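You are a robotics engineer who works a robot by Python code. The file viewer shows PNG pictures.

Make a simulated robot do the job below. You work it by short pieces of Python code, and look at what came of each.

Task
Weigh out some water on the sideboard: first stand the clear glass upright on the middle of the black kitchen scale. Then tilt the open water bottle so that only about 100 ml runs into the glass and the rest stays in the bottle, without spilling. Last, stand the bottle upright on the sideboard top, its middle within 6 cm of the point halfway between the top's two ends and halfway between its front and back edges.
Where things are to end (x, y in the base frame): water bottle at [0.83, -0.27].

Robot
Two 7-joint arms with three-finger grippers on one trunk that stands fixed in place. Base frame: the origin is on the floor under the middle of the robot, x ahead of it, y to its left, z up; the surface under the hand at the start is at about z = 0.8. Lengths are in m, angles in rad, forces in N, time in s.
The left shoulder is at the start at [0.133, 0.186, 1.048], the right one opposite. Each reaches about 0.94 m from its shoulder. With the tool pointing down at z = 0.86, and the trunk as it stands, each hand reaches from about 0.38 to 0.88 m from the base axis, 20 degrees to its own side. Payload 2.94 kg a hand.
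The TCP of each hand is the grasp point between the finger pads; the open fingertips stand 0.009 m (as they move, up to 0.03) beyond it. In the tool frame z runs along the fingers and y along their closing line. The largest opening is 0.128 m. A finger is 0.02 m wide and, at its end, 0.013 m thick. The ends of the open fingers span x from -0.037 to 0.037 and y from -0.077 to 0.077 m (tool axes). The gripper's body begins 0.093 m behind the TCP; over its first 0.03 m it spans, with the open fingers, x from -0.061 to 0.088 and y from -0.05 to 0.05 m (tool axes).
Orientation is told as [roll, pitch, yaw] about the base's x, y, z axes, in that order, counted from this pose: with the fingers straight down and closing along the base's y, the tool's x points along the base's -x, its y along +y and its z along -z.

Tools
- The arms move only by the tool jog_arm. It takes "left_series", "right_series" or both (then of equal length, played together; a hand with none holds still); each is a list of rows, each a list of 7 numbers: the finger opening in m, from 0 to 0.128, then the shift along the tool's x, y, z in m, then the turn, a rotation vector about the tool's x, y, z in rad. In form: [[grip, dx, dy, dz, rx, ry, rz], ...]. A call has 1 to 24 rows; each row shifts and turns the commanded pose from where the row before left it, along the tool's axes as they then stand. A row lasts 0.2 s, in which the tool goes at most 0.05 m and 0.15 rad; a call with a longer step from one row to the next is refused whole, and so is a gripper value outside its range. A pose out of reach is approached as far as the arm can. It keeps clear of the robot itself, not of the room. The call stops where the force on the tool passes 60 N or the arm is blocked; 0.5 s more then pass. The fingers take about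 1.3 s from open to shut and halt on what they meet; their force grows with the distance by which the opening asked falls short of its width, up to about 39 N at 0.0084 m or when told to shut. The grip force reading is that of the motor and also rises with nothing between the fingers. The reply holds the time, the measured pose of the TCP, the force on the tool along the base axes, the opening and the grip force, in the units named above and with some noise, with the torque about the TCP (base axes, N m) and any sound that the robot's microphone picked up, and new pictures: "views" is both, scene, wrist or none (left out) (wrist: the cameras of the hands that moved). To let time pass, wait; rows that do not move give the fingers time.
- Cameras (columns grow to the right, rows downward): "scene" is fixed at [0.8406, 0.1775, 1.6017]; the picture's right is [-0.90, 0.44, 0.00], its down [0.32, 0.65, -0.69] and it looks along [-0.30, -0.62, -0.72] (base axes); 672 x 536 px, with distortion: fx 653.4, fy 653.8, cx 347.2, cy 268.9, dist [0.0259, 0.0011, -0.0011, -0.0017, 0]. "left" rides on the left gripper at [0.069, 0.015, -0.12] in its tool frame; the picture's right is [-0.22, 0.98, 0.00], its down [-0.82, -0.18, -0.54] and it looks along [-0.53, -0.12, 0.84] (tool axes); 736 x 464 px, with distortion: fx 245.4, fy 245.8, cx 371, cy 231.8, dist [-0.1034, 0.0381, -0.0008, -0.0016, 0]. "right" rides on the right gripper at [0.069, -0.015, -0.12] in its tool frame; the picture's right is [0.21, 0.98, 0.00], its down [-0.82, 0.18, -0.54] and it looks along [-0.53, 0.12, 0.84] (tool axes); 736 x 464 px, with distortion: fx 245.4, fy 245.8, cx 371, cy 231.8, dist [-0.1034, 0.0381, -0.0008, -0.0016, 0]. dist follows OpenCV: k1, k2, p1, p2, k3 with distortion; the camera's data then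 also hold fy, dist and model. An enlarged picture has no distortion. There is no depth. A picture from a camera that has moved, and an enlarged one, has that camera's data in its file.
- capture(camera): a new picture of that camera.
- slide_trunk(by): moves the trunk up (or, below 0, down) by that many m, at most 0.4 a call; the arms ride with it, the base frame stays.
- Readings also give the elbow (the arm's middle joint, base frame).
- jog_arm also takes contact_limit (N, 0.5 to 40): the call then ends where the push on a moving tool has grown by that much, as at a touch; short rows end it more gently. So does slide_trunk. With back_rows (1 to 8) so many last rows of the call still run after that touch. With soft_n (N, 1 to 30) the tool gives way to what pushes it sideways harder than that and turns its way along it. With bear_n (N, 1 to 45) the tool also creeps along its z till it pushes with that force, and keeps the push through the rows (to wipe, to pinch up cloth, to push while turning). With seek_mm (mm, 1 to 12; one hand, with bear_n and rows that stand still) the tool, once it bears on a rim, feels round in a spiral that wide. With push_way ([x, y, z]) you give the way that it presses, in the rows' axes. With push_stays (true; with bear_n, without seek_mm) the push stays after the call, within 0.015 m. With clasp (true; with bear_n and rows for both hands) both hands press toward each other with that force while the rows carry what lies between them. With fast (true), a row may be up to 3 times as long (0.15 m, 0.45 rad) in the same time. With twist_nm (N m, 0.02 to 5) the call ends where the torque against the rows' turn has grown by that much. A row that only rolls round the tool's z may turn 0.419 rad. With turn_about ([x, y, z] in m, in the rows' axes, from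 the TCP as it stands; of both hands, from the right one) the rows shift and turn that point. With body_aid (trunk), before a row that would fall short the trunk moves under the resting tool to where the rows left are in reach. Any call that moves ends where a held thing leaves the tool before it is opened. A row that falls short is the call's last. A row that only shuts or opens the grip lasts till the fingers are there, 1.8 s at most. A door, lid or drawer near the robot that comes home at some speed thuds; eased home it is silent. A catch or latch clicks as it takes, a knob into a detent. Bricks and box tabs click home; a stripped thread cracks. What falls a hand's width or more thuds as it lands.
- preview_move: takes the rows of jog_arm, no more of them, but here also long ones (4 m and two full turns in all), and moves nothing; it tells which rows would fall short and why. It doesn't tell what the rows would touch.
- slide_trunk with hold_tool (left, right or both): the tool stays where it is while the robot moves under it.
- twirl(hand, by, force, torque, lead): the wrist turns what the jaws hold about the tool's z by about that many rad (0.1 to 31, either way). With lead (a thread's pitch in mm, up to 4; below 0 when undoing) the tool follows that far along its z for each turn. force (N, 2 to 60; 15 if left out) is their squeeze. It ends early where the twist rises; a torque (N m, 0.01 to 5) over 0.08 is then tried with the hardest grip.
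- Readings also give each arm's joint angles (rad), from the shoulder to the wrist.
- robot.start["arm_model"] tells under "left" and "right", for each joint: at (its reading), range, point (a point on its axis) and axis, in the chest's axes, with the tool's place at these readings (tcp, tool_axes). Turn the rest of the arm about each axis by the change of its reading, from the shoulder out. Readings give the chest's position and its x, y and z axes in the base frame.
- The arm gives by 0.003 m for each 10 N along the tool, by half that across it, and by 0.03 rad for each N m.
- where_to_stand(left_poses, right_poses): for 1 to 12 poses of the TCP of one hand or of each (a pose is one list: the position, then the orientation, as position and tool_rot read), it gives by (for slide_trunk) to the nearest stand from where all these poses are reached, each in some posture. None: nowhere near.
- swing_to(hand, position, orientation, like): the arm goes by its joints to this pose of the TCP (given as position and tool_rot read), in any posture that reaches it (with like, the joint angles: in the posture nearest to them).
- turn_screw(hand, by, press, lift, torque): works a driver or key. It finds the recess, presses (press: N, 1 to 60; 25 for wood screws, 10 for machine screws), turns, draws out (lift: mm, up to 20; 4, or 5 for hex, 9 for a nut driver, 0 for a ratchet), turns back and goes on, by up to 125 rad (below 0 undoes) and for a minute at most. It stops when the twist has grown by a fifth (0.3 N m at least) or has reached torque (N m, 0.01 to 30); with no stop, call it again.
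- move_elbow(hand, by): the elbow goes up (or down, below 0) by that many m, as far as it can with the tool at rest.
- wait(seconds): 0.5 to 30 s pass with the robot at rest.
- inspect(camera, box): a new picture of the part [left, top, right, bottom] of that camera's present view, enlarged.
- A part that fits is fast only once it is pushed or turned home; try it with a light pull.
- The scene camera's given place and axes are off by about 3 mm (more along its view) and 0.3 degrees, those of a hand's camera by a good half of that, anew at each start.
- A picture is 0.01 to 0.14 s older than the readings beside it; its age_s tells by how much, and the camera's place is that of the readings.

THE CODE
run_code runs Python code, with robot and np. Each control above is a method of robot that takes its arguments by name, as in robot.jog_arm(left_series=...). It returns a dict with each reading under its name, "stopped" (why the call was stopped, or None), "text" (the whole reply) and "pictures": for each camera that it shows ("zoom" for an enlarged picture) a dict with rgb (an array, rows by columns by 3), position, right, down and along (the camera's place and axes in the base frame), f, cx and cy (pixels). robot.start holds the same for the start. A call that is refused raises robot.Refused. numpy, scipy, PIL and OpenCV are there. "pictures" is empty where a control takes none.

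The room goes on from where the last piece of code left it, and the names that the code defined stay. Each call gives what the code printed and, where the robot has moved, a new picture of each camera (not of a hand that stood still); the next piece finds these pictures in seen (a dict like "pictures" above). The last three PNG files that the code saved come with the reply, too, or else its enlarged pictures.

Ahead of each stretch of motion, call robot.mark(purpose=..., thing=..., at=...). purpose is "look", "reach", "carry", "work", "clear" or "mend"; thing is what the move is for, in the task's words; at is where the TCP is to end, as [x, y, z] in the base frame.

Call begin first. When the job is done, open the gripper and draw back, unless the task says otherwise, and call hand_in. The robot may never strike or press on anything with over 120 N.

Request:
begin()

```text
The code runs in /workdir/runs/start0.
t: 0.0
left_position: [0.5397, -0.0538, 1.1901]
left_tool_rot: [0.001, -0.001, 0.003]
left_ft_force: [-0.8, -0.3, -1.1]
left_wrist_torque: [-0.02, 0.02, 0.02]
left_gripper_width: 0.1281
left_grasp_force: 0.2
left_joint angles: [2.843, 0.766, -1.299, 1.244, -1.018, 2.011, -1.888]
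left_elbow: [0.4187, 0.2169, 1.2657]
right_position: [0.4194, -0.4275, 1.2072]
right_tool_rot: [0.0, 0.001, 0.001]
right_ft_force: [0.2, -0.6, -0.2]
right_wrist_torque: [-0.02, 0.02, 0.02]
right_gripper_width: 0.1279
right_grasp_force: 0.0
right_joint angles: [1.068, 2.471, -0.054, 1.431, 2.37, -2.011, 0.136]
right_elbow: [0.1225, -0.4464, 1.2815]
trunk travel left (down, up): [-0.232, 0.315]
chest position: [0.0879, -0.001, 1.0326]
chest axes: [[0.7887, 0.0, -0.6147], [0.0, 1.0, 0.0], [0.6147, 0.0, 0.7887]]
at 0 s; pictures: scene, right, left
```

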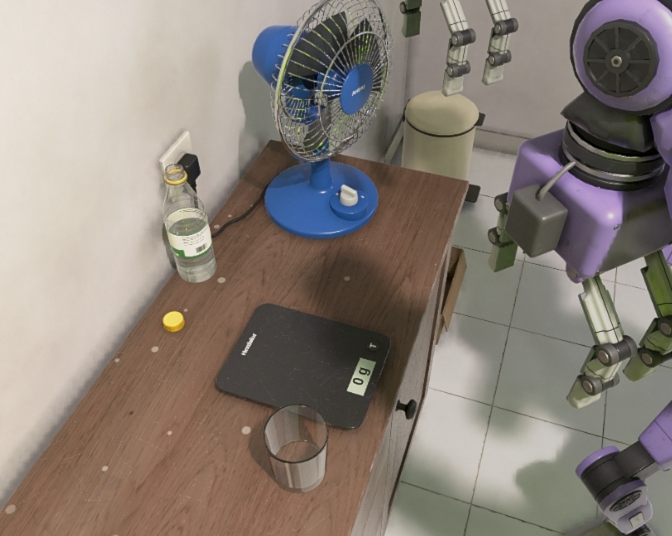

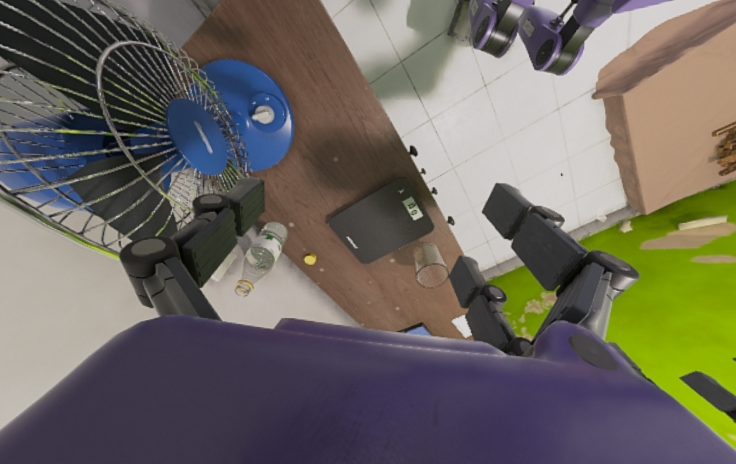

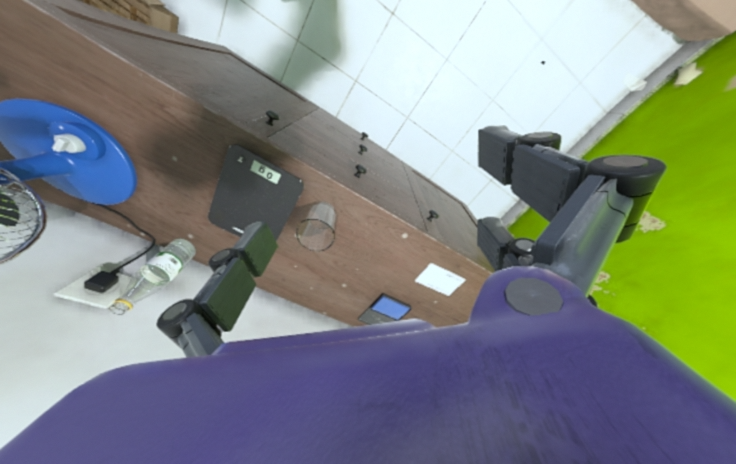

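```python
import json
s=robot.start
for k,v in s.items():
    if k not in('pictures','text'): print(k,v)
for c,p in s['pictures'].items():
    print(c,{k:(v if k!='rgb' else v.shape) for k,v in p.items()})
r1=robot.inspect(camera='scene',box=[200,290,410,500])
r2=robot.inspect(camera='scene',box=[130,150,270,350])
for r in(r1,r2):
    p=r['pictures']['zoom'];print({k:(v if k!='rgb' else v.shape) for k,v in p.items()})
```

```text
stopped None
t 0.0
left_position [0.5397, -0.0538, 1.1901]
left_tool_rot [0.001, -0.001, 0.003]
left_ft_force [-0.8, -0.3, -1.1]
left_wrist_torque [-0.02, 0.02, 0.02]
left_gripper_width 0.1281
left_grasp_force 0.2
left_joint angles [2.843, 0.766, -1.299, 1.244, -1.018, 2.011, -1.888]
left_elbow [0.4187, 0.2169, 1.2657]
right_position [0.4194, -0.4275, 1.2072]
right_tool_rot [0.0, 0.001, 0.001]
right_ft_force [0.2, -0.6, -0.2]
right_wrist_torque [-0.02, 0.02, 0.02]
right_gripper_width 0.1279
right_grasp_force 0.0
right_joint angles [1.068, 2.471, -0.054, 1.431, 2.37, -2.011, 0.136]
right_elbow [0.1225, -0.4464, 1.2815]
trunk travel left (down, up) [-0.232, 0.315]
chest position [0.0879, -0.001, 1.0326]
chest axes [[0.7887, 0.0, -0.6147], [0.0, 1.0, 0.0], [0.6147, 0.0, 0.7887]]
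arm_model {'left': {'at': [2.84297, 0.76603, -1.29835, 1.24372, -1.01823, 2.00992, -1.88757], 'range': [[-1.15192, 2.96706], [-0.40143, 2.56563], [-2.56563, 2.56563], [0.03491, 2.51327], [-2.86234, 2.86234], [-2.00713, 2.00713], [-3.00197, 3.00197]], 'point': [[0.02, 0.1256, 0.0], [0.0263, 0.1861, 0.0403], [0.0551, 0.2054, 0.1439], [0.118, 0.2203, 0.3923], [0.1229, 0.1428, 0.473], [0.1141, -0.0536, 0.5895], [0.1479, -0.0536, 0.5461]], 'axis': [[0.0, -0.9553, -0.2955], [-0.9557, -0.087, 0.2811], [-0.2628, -0.1769, -0.9485], [0.9561, -0.18, -0.2314], [0.0385, 0.8595, -0.5098], [0.7491, 0.3128, 0.5839], [-0.6149, 0.0006, 0.7886]], 'slides': [False, False, False, False, False, False, False], 'tcp': [0.2605, -0.0537, 0.4018], 'tool_axes': [[-0.7886, -0.0013, -0.6149], [-0.0007, 1.0, -0.0013], [0.6149, -0.0006, -0.7886]]}, 'right': {'at': [1.06849, 2.47156, -0.05463, 1.43047, 2.37033, -2.0101, 0.13526], 'range': [[-1.15192, 2.96706], [-0.40143, 2.56563], [-2.56563, 2.56563], [0.03491, 2.51327], [-2.86234, 2.86234], [-2.00713, 2.00713], [-3.00197, 3.00197]], 'point': [[0.02, -0.1256, 0.0], [0.0389, -0.1953, 0.0107], [-0.0152, -0.2726, 0.0657], [-0.1252, -0.4459, 0.2198], [-0.0948, -0.4557, 0.3272], [0.007, -0.4279, 0.5298], [0.0408, -0.4279, 0.4864]], 'axis': [[0.0, -0.9553, 0.2955], [-0.4815, -0.259, -0.8373], [-0.4954, -0.7076, 0.5038], [-0.6956, 0.6706, 0.2578], [0.4459, 0.1217, 0.8868], [0.1061, -0.9909, 0.0826], [0.6148, 0.0001, -0.7887]], 'slides': [False, False, False, False, False, False, False], 'tcp': [0.1533, -0.4279, 0.3421], 'tool_axes': [[-0.7887, 0.0004, -0.6148], [0.0003, 1.0, 0.0004], [0.6148, 0.0001, -0.7887]]}}
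scene {'position': array([0.8406, 0.1775, 1.6017]), 'right': array([-0.8968,  0.4423,  0.    ]), 'down': array([ 0.3205,  0.6499, -0.6891]), 'along': array([-0.3048, -0.618 , -0.7246]), 'f': 653.4, 'cx': 347.2, 'cy': 268.9, 'fy': 653.8, 'dist': array([ 0.0259,  0.0011, -0.0011, -0.0017,  0.    ]), 'model': 'radial', 'age_s': 0.039, 'rgb': (536, 672, 3)}
right {'position': array([ 0.3498, -0.4415,  1.329 ]), 'right': array([-2.152e-01,  9.766e-01, -6.000e-04]), 'down': array([0.8212, 0.1813, 0.5411]), 'along': array([ 0.5285,  0.1159, -0.841 ]), 'f': 245.4, 'cx': 371.0, 'cy': 231.8, 'fy': 245.8, 'dist': array([-0.1034,  0.0381, -0.0008, -0.0016,  0.    ]), 'model': 'radial', 'age_s': 0.042, 'rgb': (464, 736, 3)}
left {'position': array([ 0.4718, -0.0372,  1.3086]), 'right': array([ 0.2135,  0.977 , -0.    ]), 'down': array([ 0.8215, -0.1795,  0.5412]), 'along': array([ 0.5287, -0.1156, -0.8409]), 'f': 245.4, 'cx': 371.0, 'cy': 231.8, 'fy': 245.8, 'dist': array([-0.1034,  0.0381, -0.0008, -0.0016,  0.    ]), 'model': 'radial', 'age_s': 0.033, 'rgb': (464, 736, 3)}
{'position': array([0.8406, 0.1775, 1.6017]), 'right': array([-0.8968,  0.4423,  0.    ]), 'down': array([ 0.3205,  0.6499, -0.6891]), 'along': array([-0.3048, -0.618 , -0.7246]), 'f': 1677.4, 'cx': 443.7, 'cy': -54.1, 'age_s': 0.039, 'rgb': (538, 672, 3)}
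{'position': array([0.8406, 0.1775, 1.6017]), 'right': array([-0.8968,  0.4423,  0.    ]), 'down': array([ 0.3205,  0.6499, -0.6891]), 'along': array([-0.3048, -0.618 , -0.7246]), 'f': 1760.6, 'cx': 730.9, 'cy': 319.3, 'age_s': 0.039, 'rgb': (538, 672, 3)}
at 0 s; pictures: 002_zoom.png, 003_zoom.png
```

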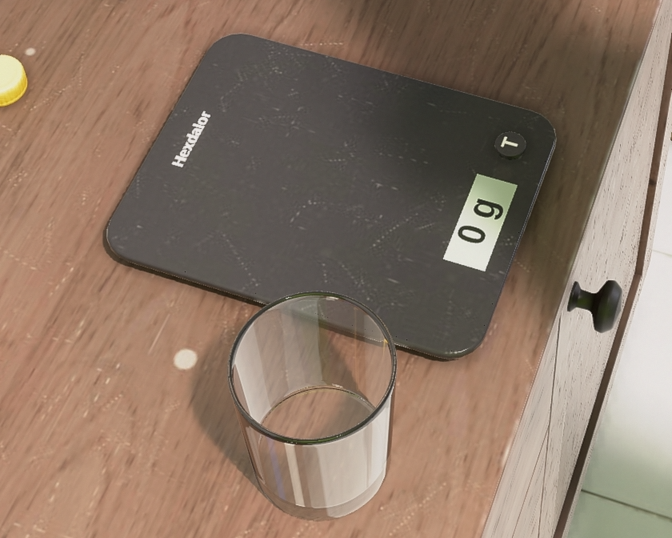

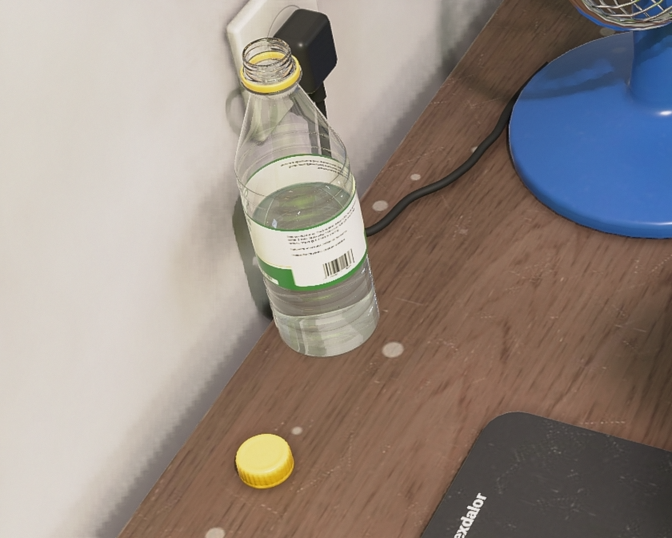

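```python
import cv2
from PIL import Image
from scipy.spatial.transform import Rotation as Rot
def ray(p,u,v):
    if 'dist' in p and p.get('dist') is not None:
        K=np.array([[p['f'],0,p['cx']],[0,p.get('fy',p['f']),p['cy']],[0,0,1]])
        x,y=cv2.undistortPointsIter(np.array([[[u,v]]],float),K,np.array(p['dist'],float),None,None,(3,100,1e-9))[0,0]
    else:
        x,y=(u-p['cx'])/p['f'],(v-p['cy'])/p['f']
    d=x*np.array(p['right'])+y*np.array(p['down'])+np.array(p['along'])
    return np.array(p['position'],float),d/np.linalg.norm(d)
def onz(p,u,v,z):
    o,d=ray(p,u,v);return o+d*(z-o[2])/d[2]
def proj(p,X):
    X=np.atleast_2d(X)-np.array(p['position'])
    M=np.array([p['right'],p['down'],p['along']])
    Xc=X@M.T
    K=np.array([[p['f'],0,p['cx']],[0,p.get('fy',p['f']),p['cy']],[0,0,1]])
    d=np.array(p['dist'],float) if p.get('dist') is not None else np.zeros(5)
    return cv2.projectPoints(Xc,np.zeros(3),np.zeros(3),K,d)[0][:,0]
def tri(*obs):
    A=np.zeros((3,3));b=np.zeros(3);rs=[]
    for p,u,v in obs:
        o,d=ray(p,u,v);P=np.eye(3)-np.outer(d,d);A+=P;b+=P@o;rs.append((o,P))
    X=np.linalg.solve(A,b)
    return X,[float(np.linalg.norm(P@(X-o))) for o,P in rs]
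S0=robot.start['pictures']
Z1=r1['pictures']['zoom'];Z2=r2['pictures']['zoom']
ZL1=robot.inspect(camera='left',box=[190,130,350,270])['pictures']['zoom']
ZR1=robot.inspect(camera='right',box=[310,165,470,300])['pictures']['zoom']
ZR2=robot.inspect(camera='right',box=[215,205,335,305])['pictures']['zoom']
```

```text
at 0 s; pictures: 004_zoom.png, 005_zoom.png, 006_zoom.png
```

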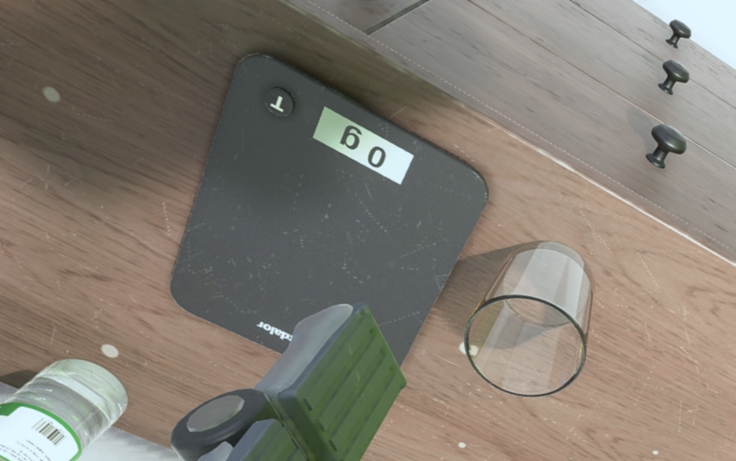

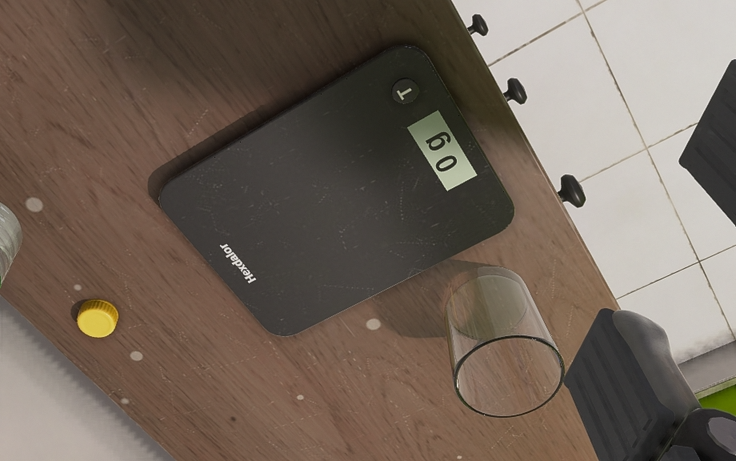

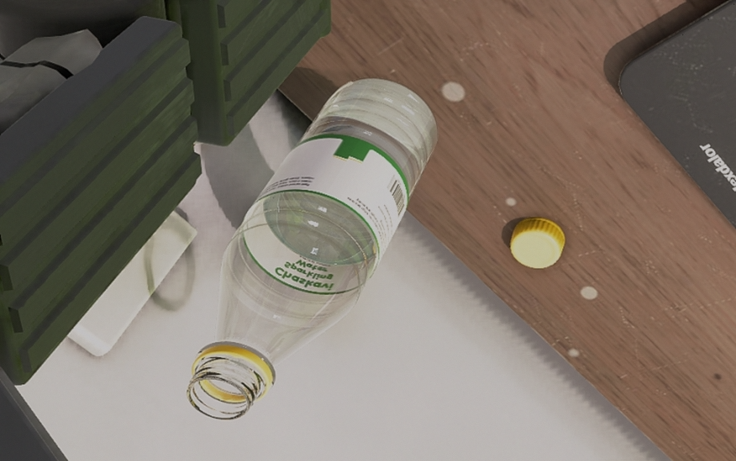

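```python
np.set_printoptions(precision=4,suppress=True)
ZL2=robot.inspect(camera='left',box=[95,225,215,325])['pictures']['zoom']
print('spot near glass',tri((Z1,185,359),(ZL1,467,348.5),(ZR1,373.5,324)))
print('spot near bottle',tri((Z2,393,350),(ZL1,109.5,351),(ZR2,453,91.5)))
print('T',tri((Z1,510,143),(ZL1,279,104),(ZR1,405,93)))
print('disp1',tri((Z1,477,174),(ZL1,313,138),(ZR1,407,127)))
print('disp2',tri((Z1,517.5,184),(ZL1,325,107),(ZR1,438,110)))
print('disp3',tri((Z1,485,271),(ZL1,413.5,155),(ZR1,477,175)))
print('disp4',tri((Z1,443,259),(ZL1,400.5,184),(ZR1,447,191)))
print('rim',tri((Z1,313,367),(ZL1,526,345),(ZR1,509,376)))
print('mouth',tri((Z2,267,54),(ZR2,219,398)))
print('cap',tri((Z2,264,456),(ZR2,536,248)))
```

```text
spot near glass (array([ 0.7621, -0.2905,  0.8028]), [0.0017945845950031163, 0.001273913749295159, 0.001402831740446017])
spot near bottle (array([ 0.7035, -0.5694,  0.8037]), [0.001705244099110494, 0.0017208745033617712, 0.00037981226925085])
T (array([ 0.5495, -0.3271,  0.8238]), [0.0015253267741184367, 0.0020241640974869167, 0.0008202682922737487])
disp1 (array([ 0.5749, -0.3182,  0.8205]), [0.0013558194860624124, 0.0017807619649838238, 0.0010104463310250955])
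disp2 (array([ 0.5579, -0.3013,  0.821 ]), [0.0016650815539777397, 0.00213252822790727, 0.0009733927627906989])
disp3 (array([ 0.6   , -0.259 ,  0.8205]), [0.0012702011578042333, 0.0014785917141264583, 0.0007316986313154586])
disp4 (array([ 0.617 , -0.2758,  0.8206]), [0.001313087960044375, 0.0014437205065042486, 0.0006717785994481874])
rim (array([ 0.7178, -0.208 ,  0.8911]), [0.0017916534175118238, 0.0011908281639791932, 0.0007718546857608593])
mouth (array([ 0.7303, -0.6058,  1.0165]), [0.0009469861049854173, 0.0009469861049853014])
cap (array([ 0.7976, -0.5132,  0.8157]), [0.0009186584930793191, 0.0009186584930791552])
at 0 s; pictures: 007_zoom.png
```

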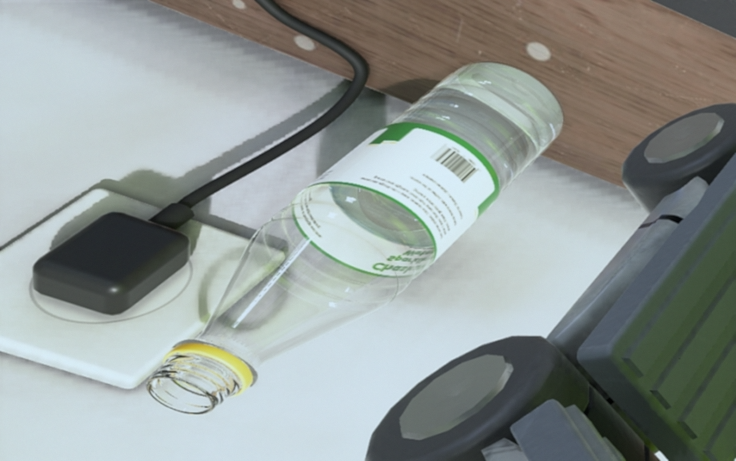

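```python
zt=0.803
print('mouth',tri((Z2,267,54),(ZR2,219,398),(ZL2,181,394)))
sc=S0['scene']
print('front edge',[onz(sc,*q,zt) for q in [(468,181),(440,268),(384,437),(352,534)]])
print('back edge',[onz(sc,*q,zt) for q in [(271,140),(226,200),(115,357),(0,510)]])
print('scale edges (Z1)')
for q in [(270,38),(520,106),(555,150),(482,335),(430,354),(130,263),(108,222),(208,55)]: print(onz(Z1,*q,0.8207))
print('scale edges (ZR1)')
for q in [(170,181),(385,50),(428,56),(512,200),(500,233),(300,331),(265,328),(161,205)]: print(onz(ZR1,*q,0.8207))
print('rim')
for q in [(229,370),(397,362),(313,292),(313,442)]: print(onz(Z1,*q,0.891))
for q in [(465,342),(587,350),(520,295),(530,396)]: print(onz(ZL1,*q,0.891))
for q in [(454,380),(565,372),(512,336),(506,417)]: print(onz(ZR1,*q,0.891))
print('fan base',[onz(sc,*q,zt+0.01) for q in [(264,200),(378,200),(322,238)]])
print('fan hub',tri((sc,357,90),(S0['right'],197,135)))
def draw(p,curves,name,col=(255,0,0)):
    im=np.ascontiguousarray(p['rgb']).copy()
    for c in curves:
        uv=proj(p,c)
        cv2.polylines(im,[np.round(uv*16).astype(np.int32)],False,col,1,cv2.LINE_AA,4)
    if name: Image.fromarray(im).save(name)
    return im
def circ(x,y,z,r):
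    t=np.linspace(0,2*np.pi,65);return np.c_[x+r*np.cos(t),y+r*np.sin(t),np.full_like(t,z)]
B=np.array([0.7303,-0.6058]);G=np.array([0.7178,-0.208])
bc=[circ(*B,1.0165,0.0115),circ(*B,0.803,0.03),circ(*B,0.865,0.032),circ(*B,0.925,0.032)]
gc=[circ(*G,0.891,0.04),circ(*G,0.803,0.034)]
a=np.hstack([draw(Z2,bc,None),draw(Z1,gc,None)]);Image.fromarray(a).save('a.png')
b=np.vstack([np.hstack([draw(ZR2,bc,None),draw(ZL2,bc,None)]),np.hstack([draw(ZR1,gc,None),draw(ZL1,gc,None)])]);Image.fromarray(b).save('b.png')
```

```text
mouth (array([ 0.7309, -0.6058,  1.015 ]), [0.00208906188886013, 0.0002446997842851509, 0.0019720023842379397])
front edge [array([ 0.1917, -0.6104,  0.803 ]), array([ 0.3631, -0.4362,  0.803 ]), array([ 0.5988, -0.1999,  0.803 ]), array([ 0.6957, -0.1027,  0.803 ])]
back edge [array([ 0.4833, -0.9034,  0.803 ]), array([ 0.6293, -0.7633,  0.803 ]), array([ 0.8946, -0.4941,  0.803 ]), array([ 1.0718, -0.324 ,  0.803 ])]
scale edges (Z1)
[ 0.6415 -0.4659  0.8207]
[ 0.5293 -0.352   0.8207]
[ 0.5263 -0.3148  0.8207]
[ 0.619  -0.2262  0.8207]
[ 0.6485 -0.2282  0.8207]
[ 0.7707 -0.3504  0.8207]
[ 0.773  -0.3812  0.8207]
[ 0.6803 -0.47    0.8207]
scale edges (ZR1)
[ 0.6509 -0.4714  0.8207]
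[ 0.5239 -0.348   0.8207]
[ 0.5218 -0.3195  0.8207]
[ 0.6133 -0.2278  0.8207]
[ 0.6422 -0.2265  0.8207]
[ 0.7661 -0.3513  0.8207]
[ 0.7691 -0.3793  0.8207]
[ 0.6722 -0.4752  0.8207]
rim
[ 0.7544 -0.226   0.891 ]
[ 0.6816 -0.1948  0.891 ]
[ 0.7022 -0.2475  0.891 ]
[ 0.7333 -0.1748  0.891 ]
[ 0.7069 -0.2448  0.891 ]
[ 0.7299 -0.1689  0.891 ]
[ 0.681  -0.1979  0.891 ]
[ 0.7579 -0.218   0.891 ]
[ 0.7293 -0.2451  0.891 ]
[ 0.7047 -0.1698  0.891 ]
[ 0.6811 -0.2187  0.891 ]
[ 0.7566 -0.1954  0.891 ]
fan base [array([ 0.569 , -0.7207,  0.813 ]), array([ 0.3799, -0.6276,  0.813 ]), array([ 0.5154, -0.5812,  0.813 ])]
fan hub (array([ 0.4355, -0.6109,  1.0659]), [0.0006365477990855742, 0.000636547799085503])
at 0 s; pictures: a.png, b.png
```

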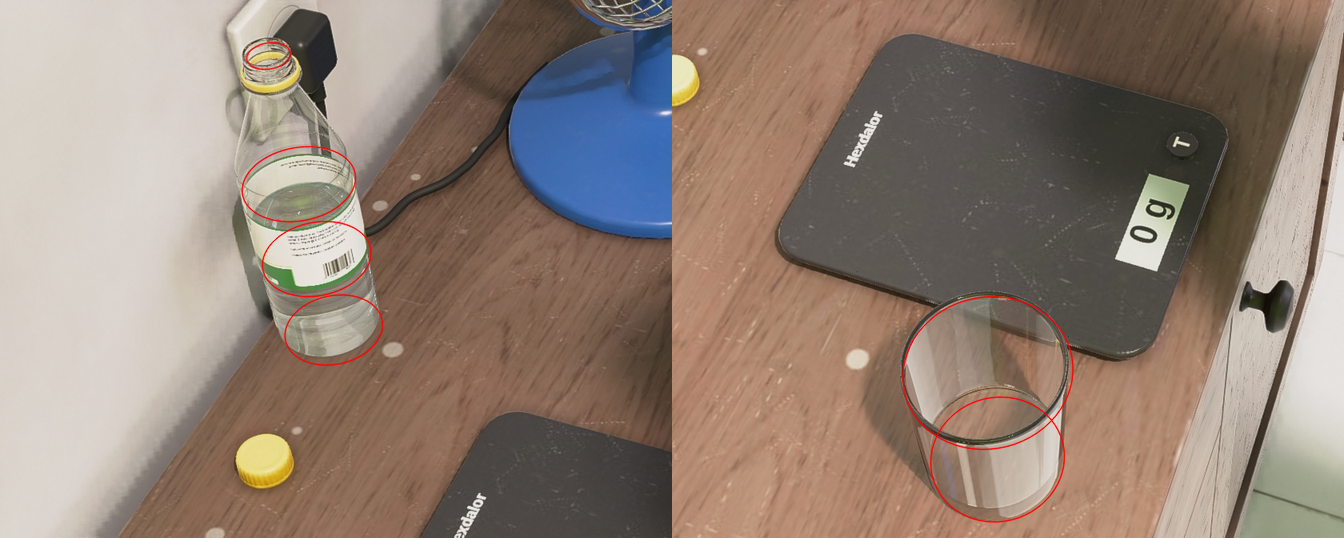

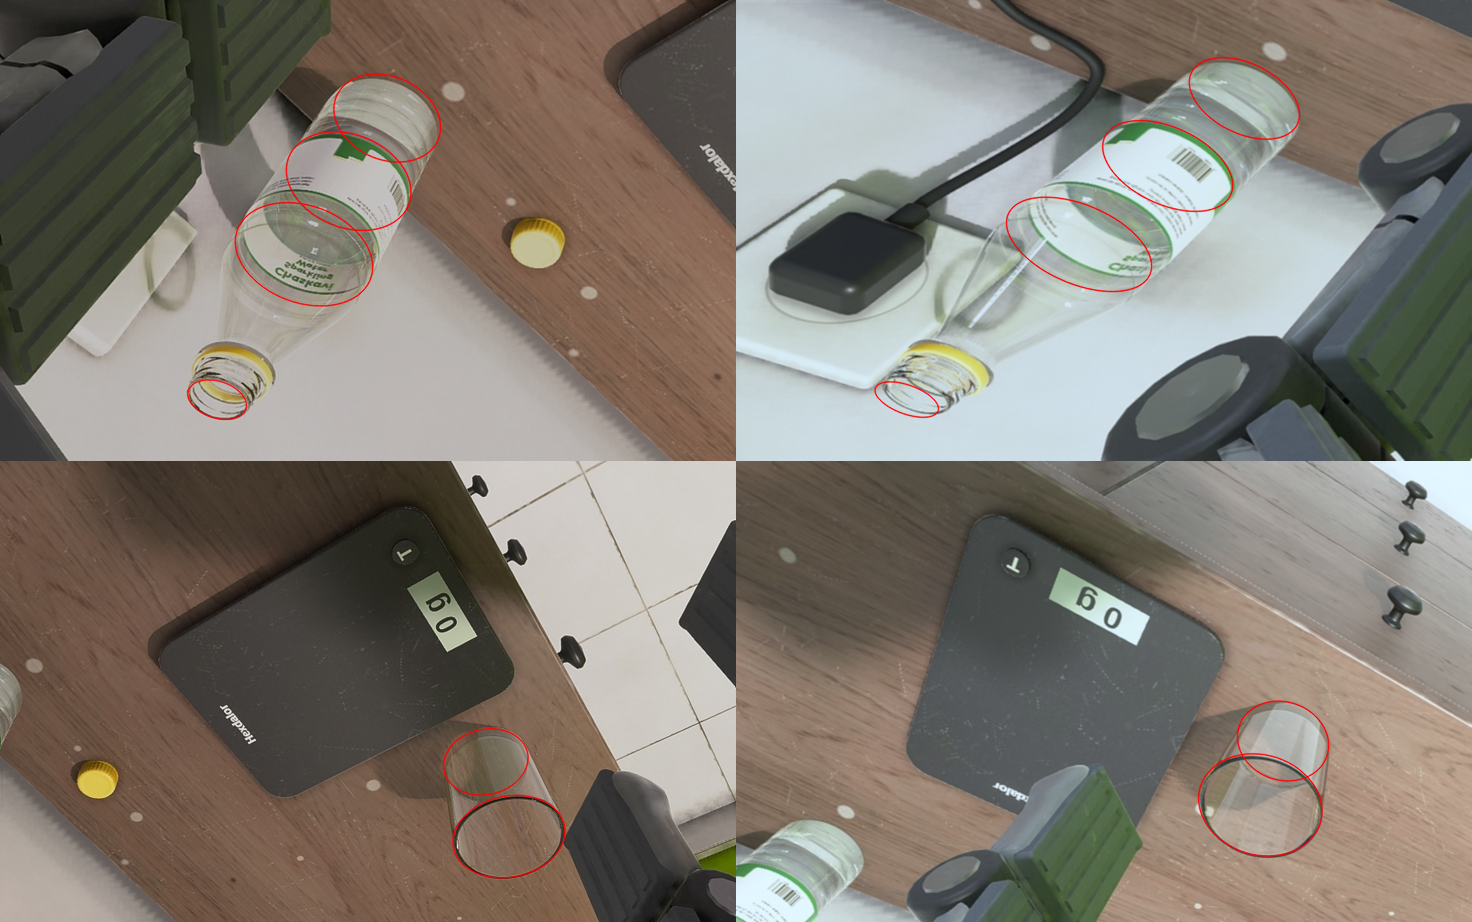

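```python
ZF=robot.inspect(camera='scene',box=[220,0,430,180])['pictures']['zoom']
ZP=robot.inspect(camera='scene',box=[140,120,230,215])['pictures']['zoom']
ZFL=robot.inspect(camera='left',box=[0,140,170,320])['pictures']['zoom']
```

```text
at 0 s; pictures: 008_zoom.png, 009_zoom.png, 010_zoom.png
```

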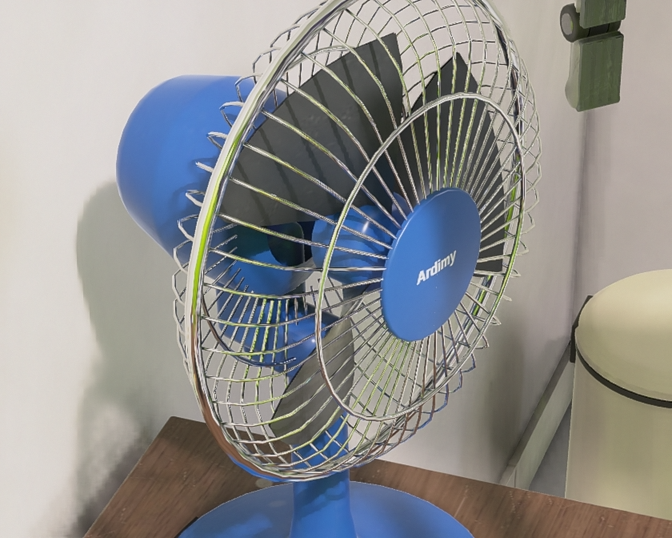

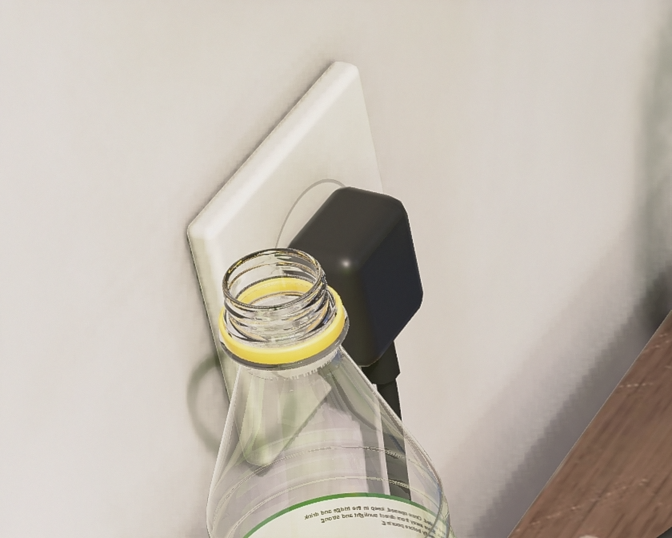

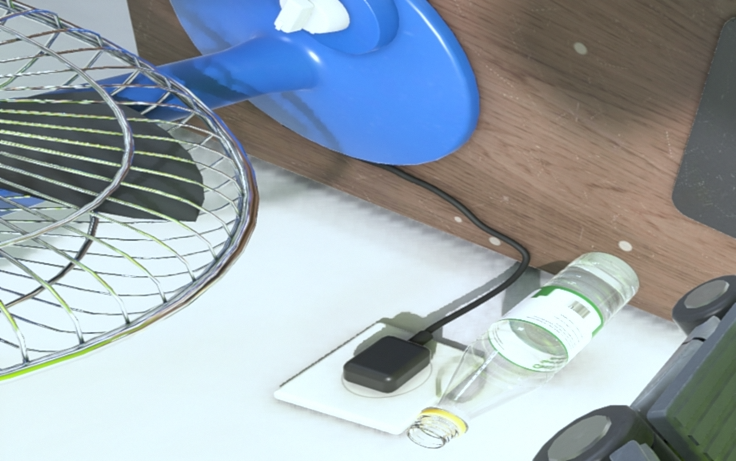

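```python
from scipy.optimize import least_squares
s2=np.sqrt(.5)
U=np.array([s2,s2,0]);W=np.array([s2,-s2,0]);Zv=np.array([0,0,1.])
def uw(X): X=np.array(X);return np.array([X@U,X@W,X[2]])
def xy(u,w,z): return u*U+w*W+z*Zv
for n,o in [('socket top near',[(ZP,197,228),(ZFL,396,432)]),('socket top far',[(ZP,350,66),(ZFL,276,395)]),('plug top near',[(ZP,348,262),(ZFL,390,376)]),('plug top far',[(ZP,402,203),(ZFL,346,363)])]:
    X,e=tri(*o);print(n,X,uw(X),e)
obs=[(ZF,*q) for q in [(330,8),(260,92),(210,200),(194,300),(203,400),(250,468),(310,478),(400,436),(480,335),(520,220),(522,120),(490,10)]]+[(ZFL,*q) for q in [(10,8),(120,52),(205,112),(249,190),(215,267),(120,328),(10,372)]]
def res(p):
    c=p[:3];n=np.array([np.cos(p[3])*np.cos(p[4]),np.sin(p[3])*np.cos(p[4]),np.sin(p[4])]);out=[]
    for P,u,v in obs:
        o,d=ray(P,u,v);X=o+d*((c-o)@n)/(d@n);out.append(np.linalg.norm(X-c)-p[5])
    return out
f=least_squares(res,[0.47,-0.64,1.066,2.36,0,0.15]);print(f.x,uw(f.x[:3]),np.abs(f.fun).max())
fanp=f.x
```

```text
socket top near [ 0.7393 -0.6675  0.993 ] [0.0508 0.9948 0.993 ] [0.002289310310271494, 0.0022893103102711123]
socket top far [ 0.6814 -0.7188  0.9949] [-0.0264  0.9901  0.9949] [0.002502579032807633, 0.0025025790328071598]
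plug top near [ 0.702  -0.6688  0.9668] [0.0235 0.9693 0.9668] [0.003291593604634615, 0.0032915936046345796]
plug top far [ 0.6807 -0.6867  0.9685] [-0.0042  0.9669  0.9685] [0.0027269112432248108, 0.002726911243224589]
[ 0.4555 -0.6388  1.0698  1.9778  0.0391  0.1287] [-0.1296  0.7738  1.0698] 0.004734788373033663
at 0 s; pictures: none, as the robot has not moved
```

```python
AM=robot.start['arm_model']
CP=np.array(robot.start['chest position']);CA=np.array(robot.start['chest axes']).T
def fk(q,h='right',cp=None,ca=None):
    cp=CP if cp is None else cp; ca=CA if ca is None else ca
    m=AM[h];R=np.eye(3);t=np.zeros(3);pts=[];axs=[]
    for i in range(7):
        p=np.array(m['point'][i]);a=np.array(m['axis'][i]);a=a/np.linalg.norm(a)
        pts.append(cp+ca@(R@p+t));axs.append(ca@R@a)
        Ri=Rot.from_rotvec(a*(q[i]-m['at'][i])).as_matrix()
        t=R@(p-Ri@p)+t;R=R@Ri
    return cp+ca@(R@np.array(m['tcp'])+t),ca@R@np.array(m['tool_axes']).T,np.array(pts),np.array(axs)
R0=np.diag([-1.,1,-1])
def rpy2R(r): return Rot.from_euler('xyz',r).as_matrix()@R0
def R2rpy(R): return Rot.from_matrix(R@R0.T).as_euler('xyz')
for h in('left','right'):
    print(fk(robot.start[h+'_joint angles'],h)[:3])
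ZG=robot.inspect(camera='scene',box=[460,60,672,420])['pictures']['zoom']
pl=np.array(robot.start['left_position']);Rl=rpy2R(robot.start['left_tool_rot'])
def box(x0,x1,y0,y1,z): return np.array([[x0,y0,z],[x1,y0,z],[x1,y1,z],[x0,y1,z],[x0,y0,z]])
cs=[box(-.037,.037,-.077,.077,.009),box(-.061,.088,-.05,.05,-.093),box(-.061,.088,-.05,.05,-.123),np.array([[0,0,0],[0,0,-.238]])]
im=draw(sc,[c@Rl.T+pl for c in cs],None)
Image.fromarray(im).crop((400,0,672,440)).resize((816,1320),Image.LANCZOS).save('a.png')
```

```text
(array([ 0.5403, -0.0544,  1.1892]), array([[-0.9999, -0.001 , -0.0004],
       [-0.0009,  1.    ,  0.0011],
       [ 0.0004,  0.0011, -0.9999]]), array([[ 0.1037,  0.1246,  1.0203],
       [ 0.1334,  0.1851,  1.0482],
       [ 0.2198,  0.2044,  1.1122],
       [ 0.4221,  0.2193,  1.2695],
       [ 0.4756,  0.1417,  1.33  ],
       [ 0.5403, -0.0547,  1.4272],
       [ 0.5403, -0.0546,  1.3722]]))
(array([ 0.419 , -0.4288,  1.2079]), array([[-1.    ,  0.0005, -0.0013],
       [ 0.0004,  1.    , -0.0002],
       [ 0.0013, -0.0001, -1.    ]]), array([[ 0.1037, -0.1266,  1.0203],
       [ 0.1251, -0.1963,  1.0171],
       [ 0.1163, -0.2736,  1.0937],
       [ 0.1244, -0.447 ,  1.2828],
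       [ 0.2145, -0.4567,  1.3488],
       [ 0.4193, -0.4288,  1.4459],
       [ 0.4192, -0.4288,  1.3909]]))
at 0 s; pictures: a.png
```

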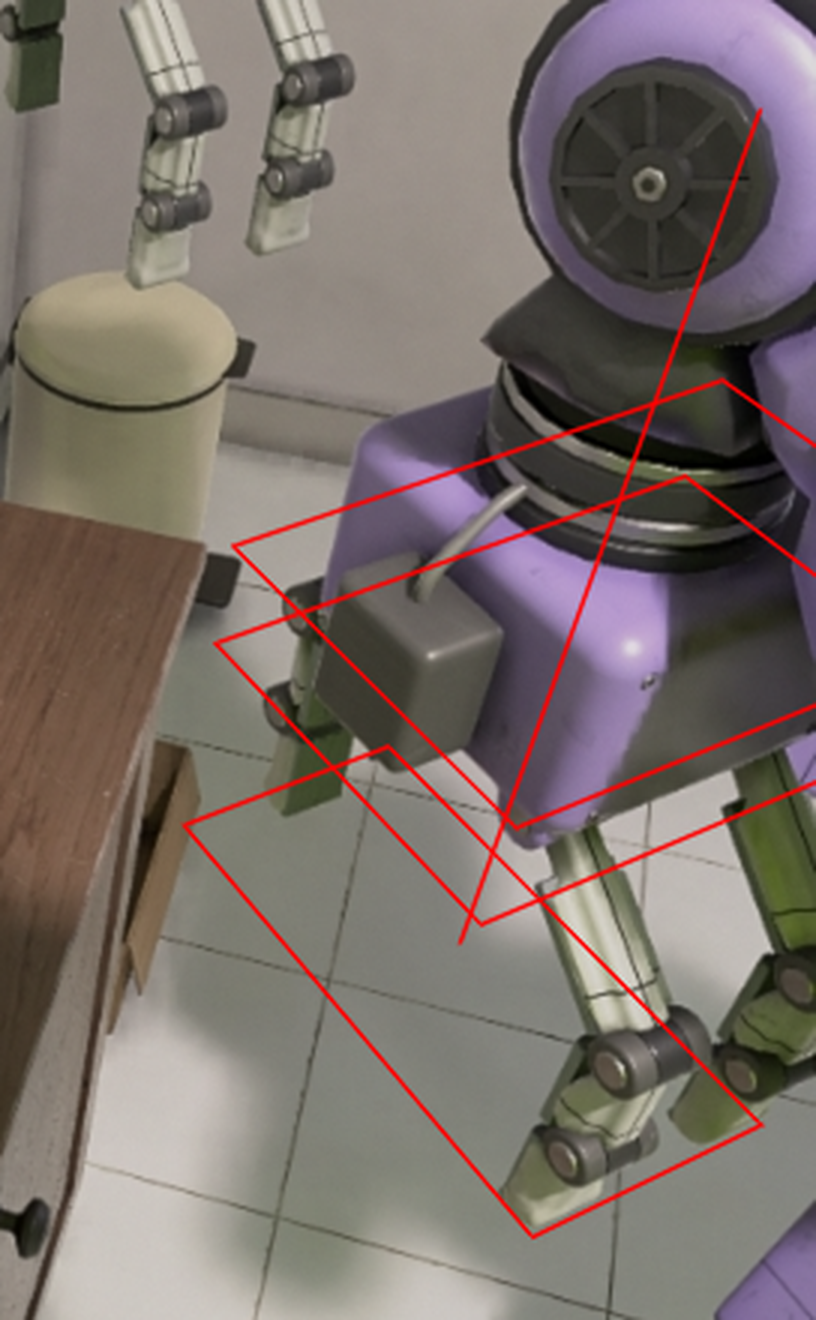

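```python
from scipy.interpolate import CubicSpline, PchipInterpolator
from scipy.spatial.transform import RotationSpline, Slerp
SC=np.array([0.6466,-0.3497]); B=np.array([0.7309,-0.6058]); G=np.array([0.718,-0.208])
def Rhp(head,pitch):  # heading, pitch below level (deg); camera under
    return Rot.from_euler('z',head,degrees=True).as_matrix()@Rot.from_euler('y',-(90-pitch),degrees=True).as_matrix()@R0
cmd={'p':np.array(robot.start['right_position']),'R':rpy2R([0,0,0]),'g':0.128}
def rows_from(poses,start=None):
    p,R=(cmd['p'],cmd['R']) if start is None else start[:2];rows=[]
    for P,Q,g in poses:
        rows.append([float(np.clip(g,0,0.128))]+list(map(float,R.T@(P-p)))+list(map(float,Rot.from_matrix(R.T@Q).as_rotvec())));p,R=P,Q
    return rows
def ease(n,a=0.3):
    t=np.linspace(0,1,2001);v=np.minimum(1,np.minimum(t,1-t)/a);v=np.sin(v*np.pi/2);s=np.cumsum(v);s/=s[-1]
    return np.interp(np.arange(1,n+1)/n,t,s)
def path(keys,n=None,v=0.035,w=0.11,start=None):
    st=(cmd['p'],cmd['R'],cmd['g']) if start is None else start
    K=[st]+list(keys);P=np.array([k[0] for k in K]);Rs=Rot.from_matrix(np.array([k[1] for k in K]));g=[k[2] for k in K]
    d=np.maximum(np.linalg.norm(np.diff(P,axis=0),axis=1)/v,(Rs[:-1].inv()*Rs[1:]).magnitude()/w)+1e-6
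    T=np.r_[0,np.cumsum(d)]
    if n is None:n=max(2,int(np.ceil(T[-1]*1.28)))
    s=ease(n)*T[-1];s[-1]=T[-1]
    rv=(Rs[0].inv()*Rs).as_rotvec()
    pp=PchipInterpolator(T,P)(s);RR=(Rs[0]*Rot.from_rotvec(PchipInterpolator(T,rv)(s))).as_matrix()
    return [(pp[i],RR[i],np.interp(s[i],T,g)) for i in range(n)]
last=robot.start
def brief(r):
    print('t',r['t'],'stop',r['stopped'],'pos',r['right_position'],'rot',r['right_tool_rot'],'F',r['right_ft_force'],'T',r['right_wrist_torque'],'w',r['right_gripper_width'],'gf',r['right_grasp_force'],'q',r['right_joint angles'],'elb',r['right_elbow'],'chest',r.get('chest position'))
def go(poses,quiet=False,**kw):
    global last
    for i in range(0,len(poses),24):
        ch=poses[i:i+24];r=robot.jog_arm(right_series=rows_from(ch),**kw);last=r
        if not quiet: brief(r)
        if r['stopped']:
            cmd.update(p=np.array(r['right_position']),R=rpy2R(r['right_tool_rot']),g=ch[-1][2]);print(r['text']);return r
        cmd.update(p=ch[-1][0].copy(),R=ch[-1][1].copy(),g=ch[-1][2])
    if not quiet: print('err',np.array(r['right_position'])-cmd['p'],Rot.from_matrix(rpy2R(r['right_tool_rot'])@cmd['R'].T).as_rotvec())
    return r
LIM=np.array(AM['right']['range'])
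def ik(P,Q,q0):
    q=np.array(q0,float)
    def f(q):
        p,R,_,_=fk(q);return np.r_[(p-P)*100,Rot.from_matrix(R@Q.T).as_rotvec()*30,(q-q0)*0.3]
    r=least_squares(f,np.clip(q,LIM[:,0]+1e-4,LIM[:,1]-1e-4),bounds=(LIM[:,0],LIM[:,1]));return r.x,np.linalg.norm(r.fun[:3])/100
def grid(x0,x1,y0,y1,z0,z1,s=0.01):
    return np.array(np.meshgrid(*[np.linspace(a,b,int(abs(b-a)/s)+2) for a,b in((x0,x1),(y0,y1),(z0,z1))])).reshape(3,-1).T
def handpts(g):
    tip=0.009+0.021*(1-(g/0.128)**2);h=g/2
    return np.vstack([grid(-.037,.037,h,h+.013,-.02,tip),grid(-.04,.04,h,h+.022,-.093,-.015),grid(-.01,.01,-h-.013,-h,-.02,tip),grid(-.013,.013,-h-.022,-h,-.093,-.015),grid(-.063,.06,-.05,.05,-.17,-.093),grid(.06,.097,-.04,.02,-.16,-.095),grid(-.055,.055,-.055,.055,-.29,-.17)])
def dcyl(X,c,r,z0,z1):
    a=np.linalg.norm(X[:,:2]-c,axis=1)-r;b=np.maximum(z0-X[:,2],X[:,2]-z1)
    return (np.hypot(np.maximum(a,0),np.maximum(b,0))+np.minimum(np.maximum(a,b),0)).min()
def dfan(X):
    n=np.array([np.cos(fanp[3]),np.sin(fanp[3]),0]);D=X-fanp[:3];h=D@n;a=np.linalg.norm(D-np.outer(h,n),axis=1)-0.133;b=abs(h)-0.036
    return min((np.hypot(np.maximum(a,0),np.maximum(b,0))+np.minimum(np.maximum(a,b),0)).min(),dcyl(X,np.array([.474,-.674]),.108,.8,.85))
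def clear(X,glass,bottle=None):
    o={'glass':dcyl(X,glass[:2],.04,.8,glass[2]),'fan':dfan(X),'wall':0.995-(X@W).max(),'z':X[:,2].min()}
    if bottle is not None:o['bottle']=dcyl(X,bottle,.031,.8,1.016)
    return {k:round(float(v),3) for k,v in o.items()}
def sim(poses,q,glass,bottle=None,every=2,held=None):
    for i,(P,Q,g) in enumerate(poses):
        q,e=ik(P,Q,q);pts=fk(q)[2]
        if i%every==0 or i==len(poses)-1:
            arm=np.linspace(pts[3],pts[5],12)
            print(i,P.round(3),q.round(2),'e%.3f'%e,'elb',pts[3].round(2),clear(handpts(g)@Q.T+P,glass,bottle),'armfan %.2f'%dfan(arm),'' if held is None else clear(held@Q.T+P,glass))
    return q
Rg=Rhp(-20,90)
p1=path([(np.array([0.66,-0.25,1.02]),Rhp(-16,90),0.115),(np.array([*G,0.94]),Rg,0.11)])
q=sim(p1,np.array(robot.start['right_joint angles']),np.r_[G,.891],every=3)
print(robot.preview_move(right_series=rows_from(p1))['text'])
p2=path([(np.array([*G,0.88]),Rg,0.11),(np.array([*G,0.93]),Rg,0.075),(np.array([*SC,0.93]),Rg,0.075),(np.array([*SC,0.898]),Rg,0.105)],start=p1[-1])
q=sim(p2,q,np.r_[G,.891],every=4)
Rb=Rhp(-45,20);Pb=np.array([*B,0.892])
p3=path([(np.array([*SC,0.955]),Rhp(-22,86),0.105),(xy(0.125,0.77,0.985),Rhp(-36,52),0.105),(Pb-0.085*Rb[:,2],Rb,0.105),(Pb,Rb,0.105)],start=p2[-1])
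q3=sim(p3,q,np.r_[SC,.909],B,every=1)
```

```text
0 [ 0.424 -0.424  1.205] [ 1.05  2.47 -0.05  1.44  2.38 -2.    0.15] e0.000 elb [ 0.13 -0.45  1.28] {'glass': 0.396, 'fan': 0.092, 'wall': 0.315, 'z': 1.196} armfan 0.28 
3 [ 0.477 -0.385  1.176] [ 0.83  2.52  0.05  1.45  2.45 -1.84  0.25] e0.000 elb [ 0.16 -0.42  1.3 ] {'glass': 0.332, 'fan': 0.109, 'wall': 0.305, 'z': 1.166} armfan 0.28 
6 [ 0.55  -0.331  1.125] [ 0.51  2.57  0.25  1.42  2.48 -1.67  0.4 ] e0.000 elb [ 0.22 -0.4   1.3 ] {'glass': 0.241, 'fan': 0.144, 'wall': 0.292, 'z': 1.113} armfan 0.28 
9 [ 0.617 -0.281  1.064] [ 0.12  2.57  0.61  1.33  2.38 -1.6   0.6 ] e0.000 elb [ 0.3  -0.38  1.27] {'glass': 0.161, 'fan': 0.196, 'wall': 0.28, 'z': 1.052} armfan 0.27 
12 [ 0.679 -0.236  0.998] [-0.56  2.57  1.5   1.18  1.92 -1.74  0.85] e0.001 elb [ 0.38 -0.38  1.17] {'glass': 0.093, 'fan': 0.258, 'wall': 0.269, 'z': 0.984} armfan 0.23 
15 [ 0.715 -0.21   0.944] [-0.7   2.57  1.57  1.24  1.85 -1.6   0.93] e0.023 elb [ 0.39 -0.39  1.14] {'glass': 0.041, 'fan': 0.299, 'wall': 0.262, 'z': 0.93} armfan 0.22 
16 [ 0.718 -0.208  0.94 ] [-0.7   2.57  1.57  1.25  1.85 -1.59  0.94] e0.024 elb [ 0.39 -0.39  1.14] {'glass': 0.038, 'fan': 0.302, 'wall': 0.262, 'z': 0.926} armfan 0.22 
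right hand would fall short: row 14, 15, 16, 17 (row 14: joint 2 at its end (1 is at the shoulder); short by 0.032 m and 0.017 rad; the last pose is in reach with the trunk moved by 0.15 m; with body_aid the robot looks for a place from which the rows are in reach)
0 [ 0.718 -0.208  0.924] [-0.73  2.57  1.57  1.26  1.84 -1.56  0.94] e0.023 elb [ 0.39 -0.39  1.13] {'glass': 0.024, 'fan': 0.303, 'wall': 0.262, 'z': 0.91} armfan 0.22 
4 [ 0.714 -0.216  0.93 ] [-0.72  2.57  1.57  1.24  1.85 -1.59  0.93] e0.019 elb [ 0.39 -0.39  1.13] {'glass': 0.016, 'fan': 0.311, 'wall': 0.259, 'z': 0.907} armfan 0.22 
8 [ 0.647 -0.35   0.93 ] [-0.74  2.31  1.56  1.34  1.84 -1.65  0.77] e0.000 elb [ 0.33 -0.46  1.13] {'glass': 0.068, 'fan': 0.163, 'wall': 0.212, 'z': 0.907} armfan 0.17 
10 [ 0.647 -0.35   0.898] [-0.79  2.3   1.54  1.38  1.83 -1.58  0.78] e0.000 elb [ 0.33 -0.46  1.12] {'glass': 0.048, 'fan': 0.154, 'wall': 0.212, 'z': 0.882} armfan 0.16 
0 [ 0.647 -0.35   0.903] [-0.78  2.3   1.54  1.38  1.83 -1.59  0.79] e0.000 elb [ 0.33 -0.46  1.13] {'glass': 0.012, 'fan': 0.153, 'wall': 0.213, 'z': 0.887, 'bottle': 0.161} armfan 0.16 
1 [ 0.647 -0.35   0.92 ] [-0.75  2.3   1.55  1.37  1.82 -1.61  0.8 ] e0.000 elb [ 0.33 -0.46  1.13] {'glass': 0.012, 'fan': 0.15, 'wall': 0.214, 'z': 0.903, 'bottle': 0.162} armfan 0.17 
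2 [ 0.647 -0.35   0.943] [-0.71  2.29  1.57  1.38  1.81 -1.65  0.82] e0.000 elb [ 0.32 -0.46  1.14] {'glass': 0.022, 'fan': 0.147, 'wall': 0.216, 'z': 0.925, 'bottle': 0.165} armfan 0.17 
3 [ 0.647 -0.35   0.957] [-0.69  2.28  1.57  1.4   1.79 -1.65  0.85] e0.000 elb [ 0.32 -0.47  1.14] {'glass': 0.034, 'fan': 0.146, 'wall': 0.22, 'z': 0.938, 'bottle': 0.169} armfan 0.17 
4 [ 0.645 -0.357  0.966] [-0.67  2.24  1.58  1.46  1.74 -1.63  0.91] e0.000 elb [ 0.31 -0.47  1.14] {'glass': 0.038, 'fan': 0.139, 'wall': 0.223, 'z': 0.944, 'bottle': 0.171} armfan 0.17 
5 [ 0.643 -0.372  0.973] [-0.65  2.19  1.58  1.54  1.66 -1.6   0.97] e0.000 elb [ 0.29 -0.49  1.14] {'glass': 0.039, 'fan': 0.125, 'wall': 0.225, 'z': 0.948, 'bottle': 0.168} armfan 0.17 
6 [ 0.639 -0.393  0.978] [-0.64  2.12  1.57  1.63  1.57 -1.56  1.04] e0.000 elb [ 0.27 -0.5   1.14] {'glass': 0.041, 'fan': 0.106, 'wall': 0.225, 'z': 0.95, 'bottle': 0.154} armfan 0.16 
7 [ 0.636 -0.416  0.982] [-0.64  2.06  1.57  1.71  1.46 -1.52  1.1 ] e0.000 elb [ 0.25 -0.51  1.14] {'glass': 0.042, 'fan': 0.085, 'wall': 0.22, 'z': 0.951, 'bottle': 0.14} armfan 0.16 
8 [ 0.634 -0.439  0.984] [-0.64  2.    1.55  1.79  1.35 -1.47  1.16] e0.000 elb [ 0.23 -0.52  1.13] {'glass': 0.042, 'fan': 0.066, 'wall': 0.207, 'z': 0.951, 'bottle': 0.127} armfan 0.16 
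9 [ 0.633 -0.458  0.985] [-0.65  1.95  1.54  1.85  1.23 -1.43  1.23] e0.000 elb [ 0.22 -0.53  1.13] {'glass': 0.041, 'fan': 0.05, 'wall': 0.193, 'z': 0.949, 'bottle': 0.117} armfan 0.16 
10 [ 0.635 -0.475  0.98 ] [-0.68  1.92  1.5   1.91  1.08 -1.38  1.32] e0.000 elb [ 0.21 -0.53  1.12] {'glass': 0.043, 'fan': 0.039, 'wall': 0.179, 'z': 0.942, 'bottle': 0.107} armfan 0.17 
11 [ 0.641 -0.492  0.969] [-0.72  1.9   1.45  1.96  0.88 -1.34  1.46] e0.000 elb [ 0.2  -0.54  1.12] {'glass': 0.044, 'fan': 0.034, 'wall': 0.164, 'z': 0.93, 'bottle': 0.095} armfan 0.17 
12 [ 0.649 -0.508  0.955] [-0.77  1.91  1.39  1.98  0.68 -1.31  1.61] e0.000 elb [ 0.21 -0.54  1.12] {'glass': 0.041, 'fan': 0.034, 'wall': 0.147, 'z': 0.914, 'bottle': 0.082} armfan 0.16 
13 [ 0.659 -0.525  0.939] [-0.82  1.94  1.33  1.96  0.51 -1.29  1.74] e0.000 elb [ 0.22 -0.53  1.12] {'glass': 0.032, 'fan': 0.037, 'wall': 0.129, 'z': 0.888, 'bottle': 0.068} armfan 0.16 
14 [ 0.671 -0.543  0.925] [-0.86  1.97  1.29  1.9   0.42 -1.26  1.82] e0.000 elb [ 0.23 -0.53  1.11] {'glass': 0.031, 'fan': 0.039, 'wall': 0.109, 'z': 0.867, 'bottle': 0.049} armfan 0.16 
15 [ 0.684 -0.562  0.914] [-0.88  1.99  1.27  1.82  0.4  -1.19  1.84] e0.000 elb [ 0.23 -0.53  1.11] {'glass': 0.031, 'fan': 0.038, 'wall': 0.087, 'z': 0.855, 'bottle': 0.031} armfan 0.15 
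16 [ 0.701 -0.579  0.905] [-0.9   2.03  1.25  1.72  0.4  -1.12  1.85] e0.000 elb [ 0.25 -0.52  1.11] {'glass': 0.03, 'fan': 0.037, 'wall': 0.062, 'z': 0.846, 'bottle': 0.021} armfan 0.13 
17 [ 0.717 -0.594  0.898] [-0.92  2.07  1.24  1.64  0.4  -1.06  1.85] e0.000 elb [ 0.26 -0.52  1.11] {'glass': 0.029, 'fan': 0.036, 'wall': 0.041, 'z': 0.839, 'bottle': 0.02} armfan 0.12 
18 [ 0.727 -0.603  0.893] [-0.93  2.09  1.23  1.57  0.41 -1.02  1.86] e0.000 elb [ 0.27 -0.51  1.1 ] {'glass': 0.029, 'fan': 0.037, 'wall': 0.027, 'z': 0.835, 'bottle': 0.021} armfan 0.11 
19 [ 0.731 -0.606  0.892] [-0.93  2.1   1.23  1.55  0.41 -1.01  1.86] e0.000 elb [ 0.27 -0.51  1.1 ] {'glass': 0.029, 'fan': 0.037, 'wall': 0.022, 'z': 0.833, 'bottle': 0.022} armfan 0.11
at 0 s; pictures: scene
```

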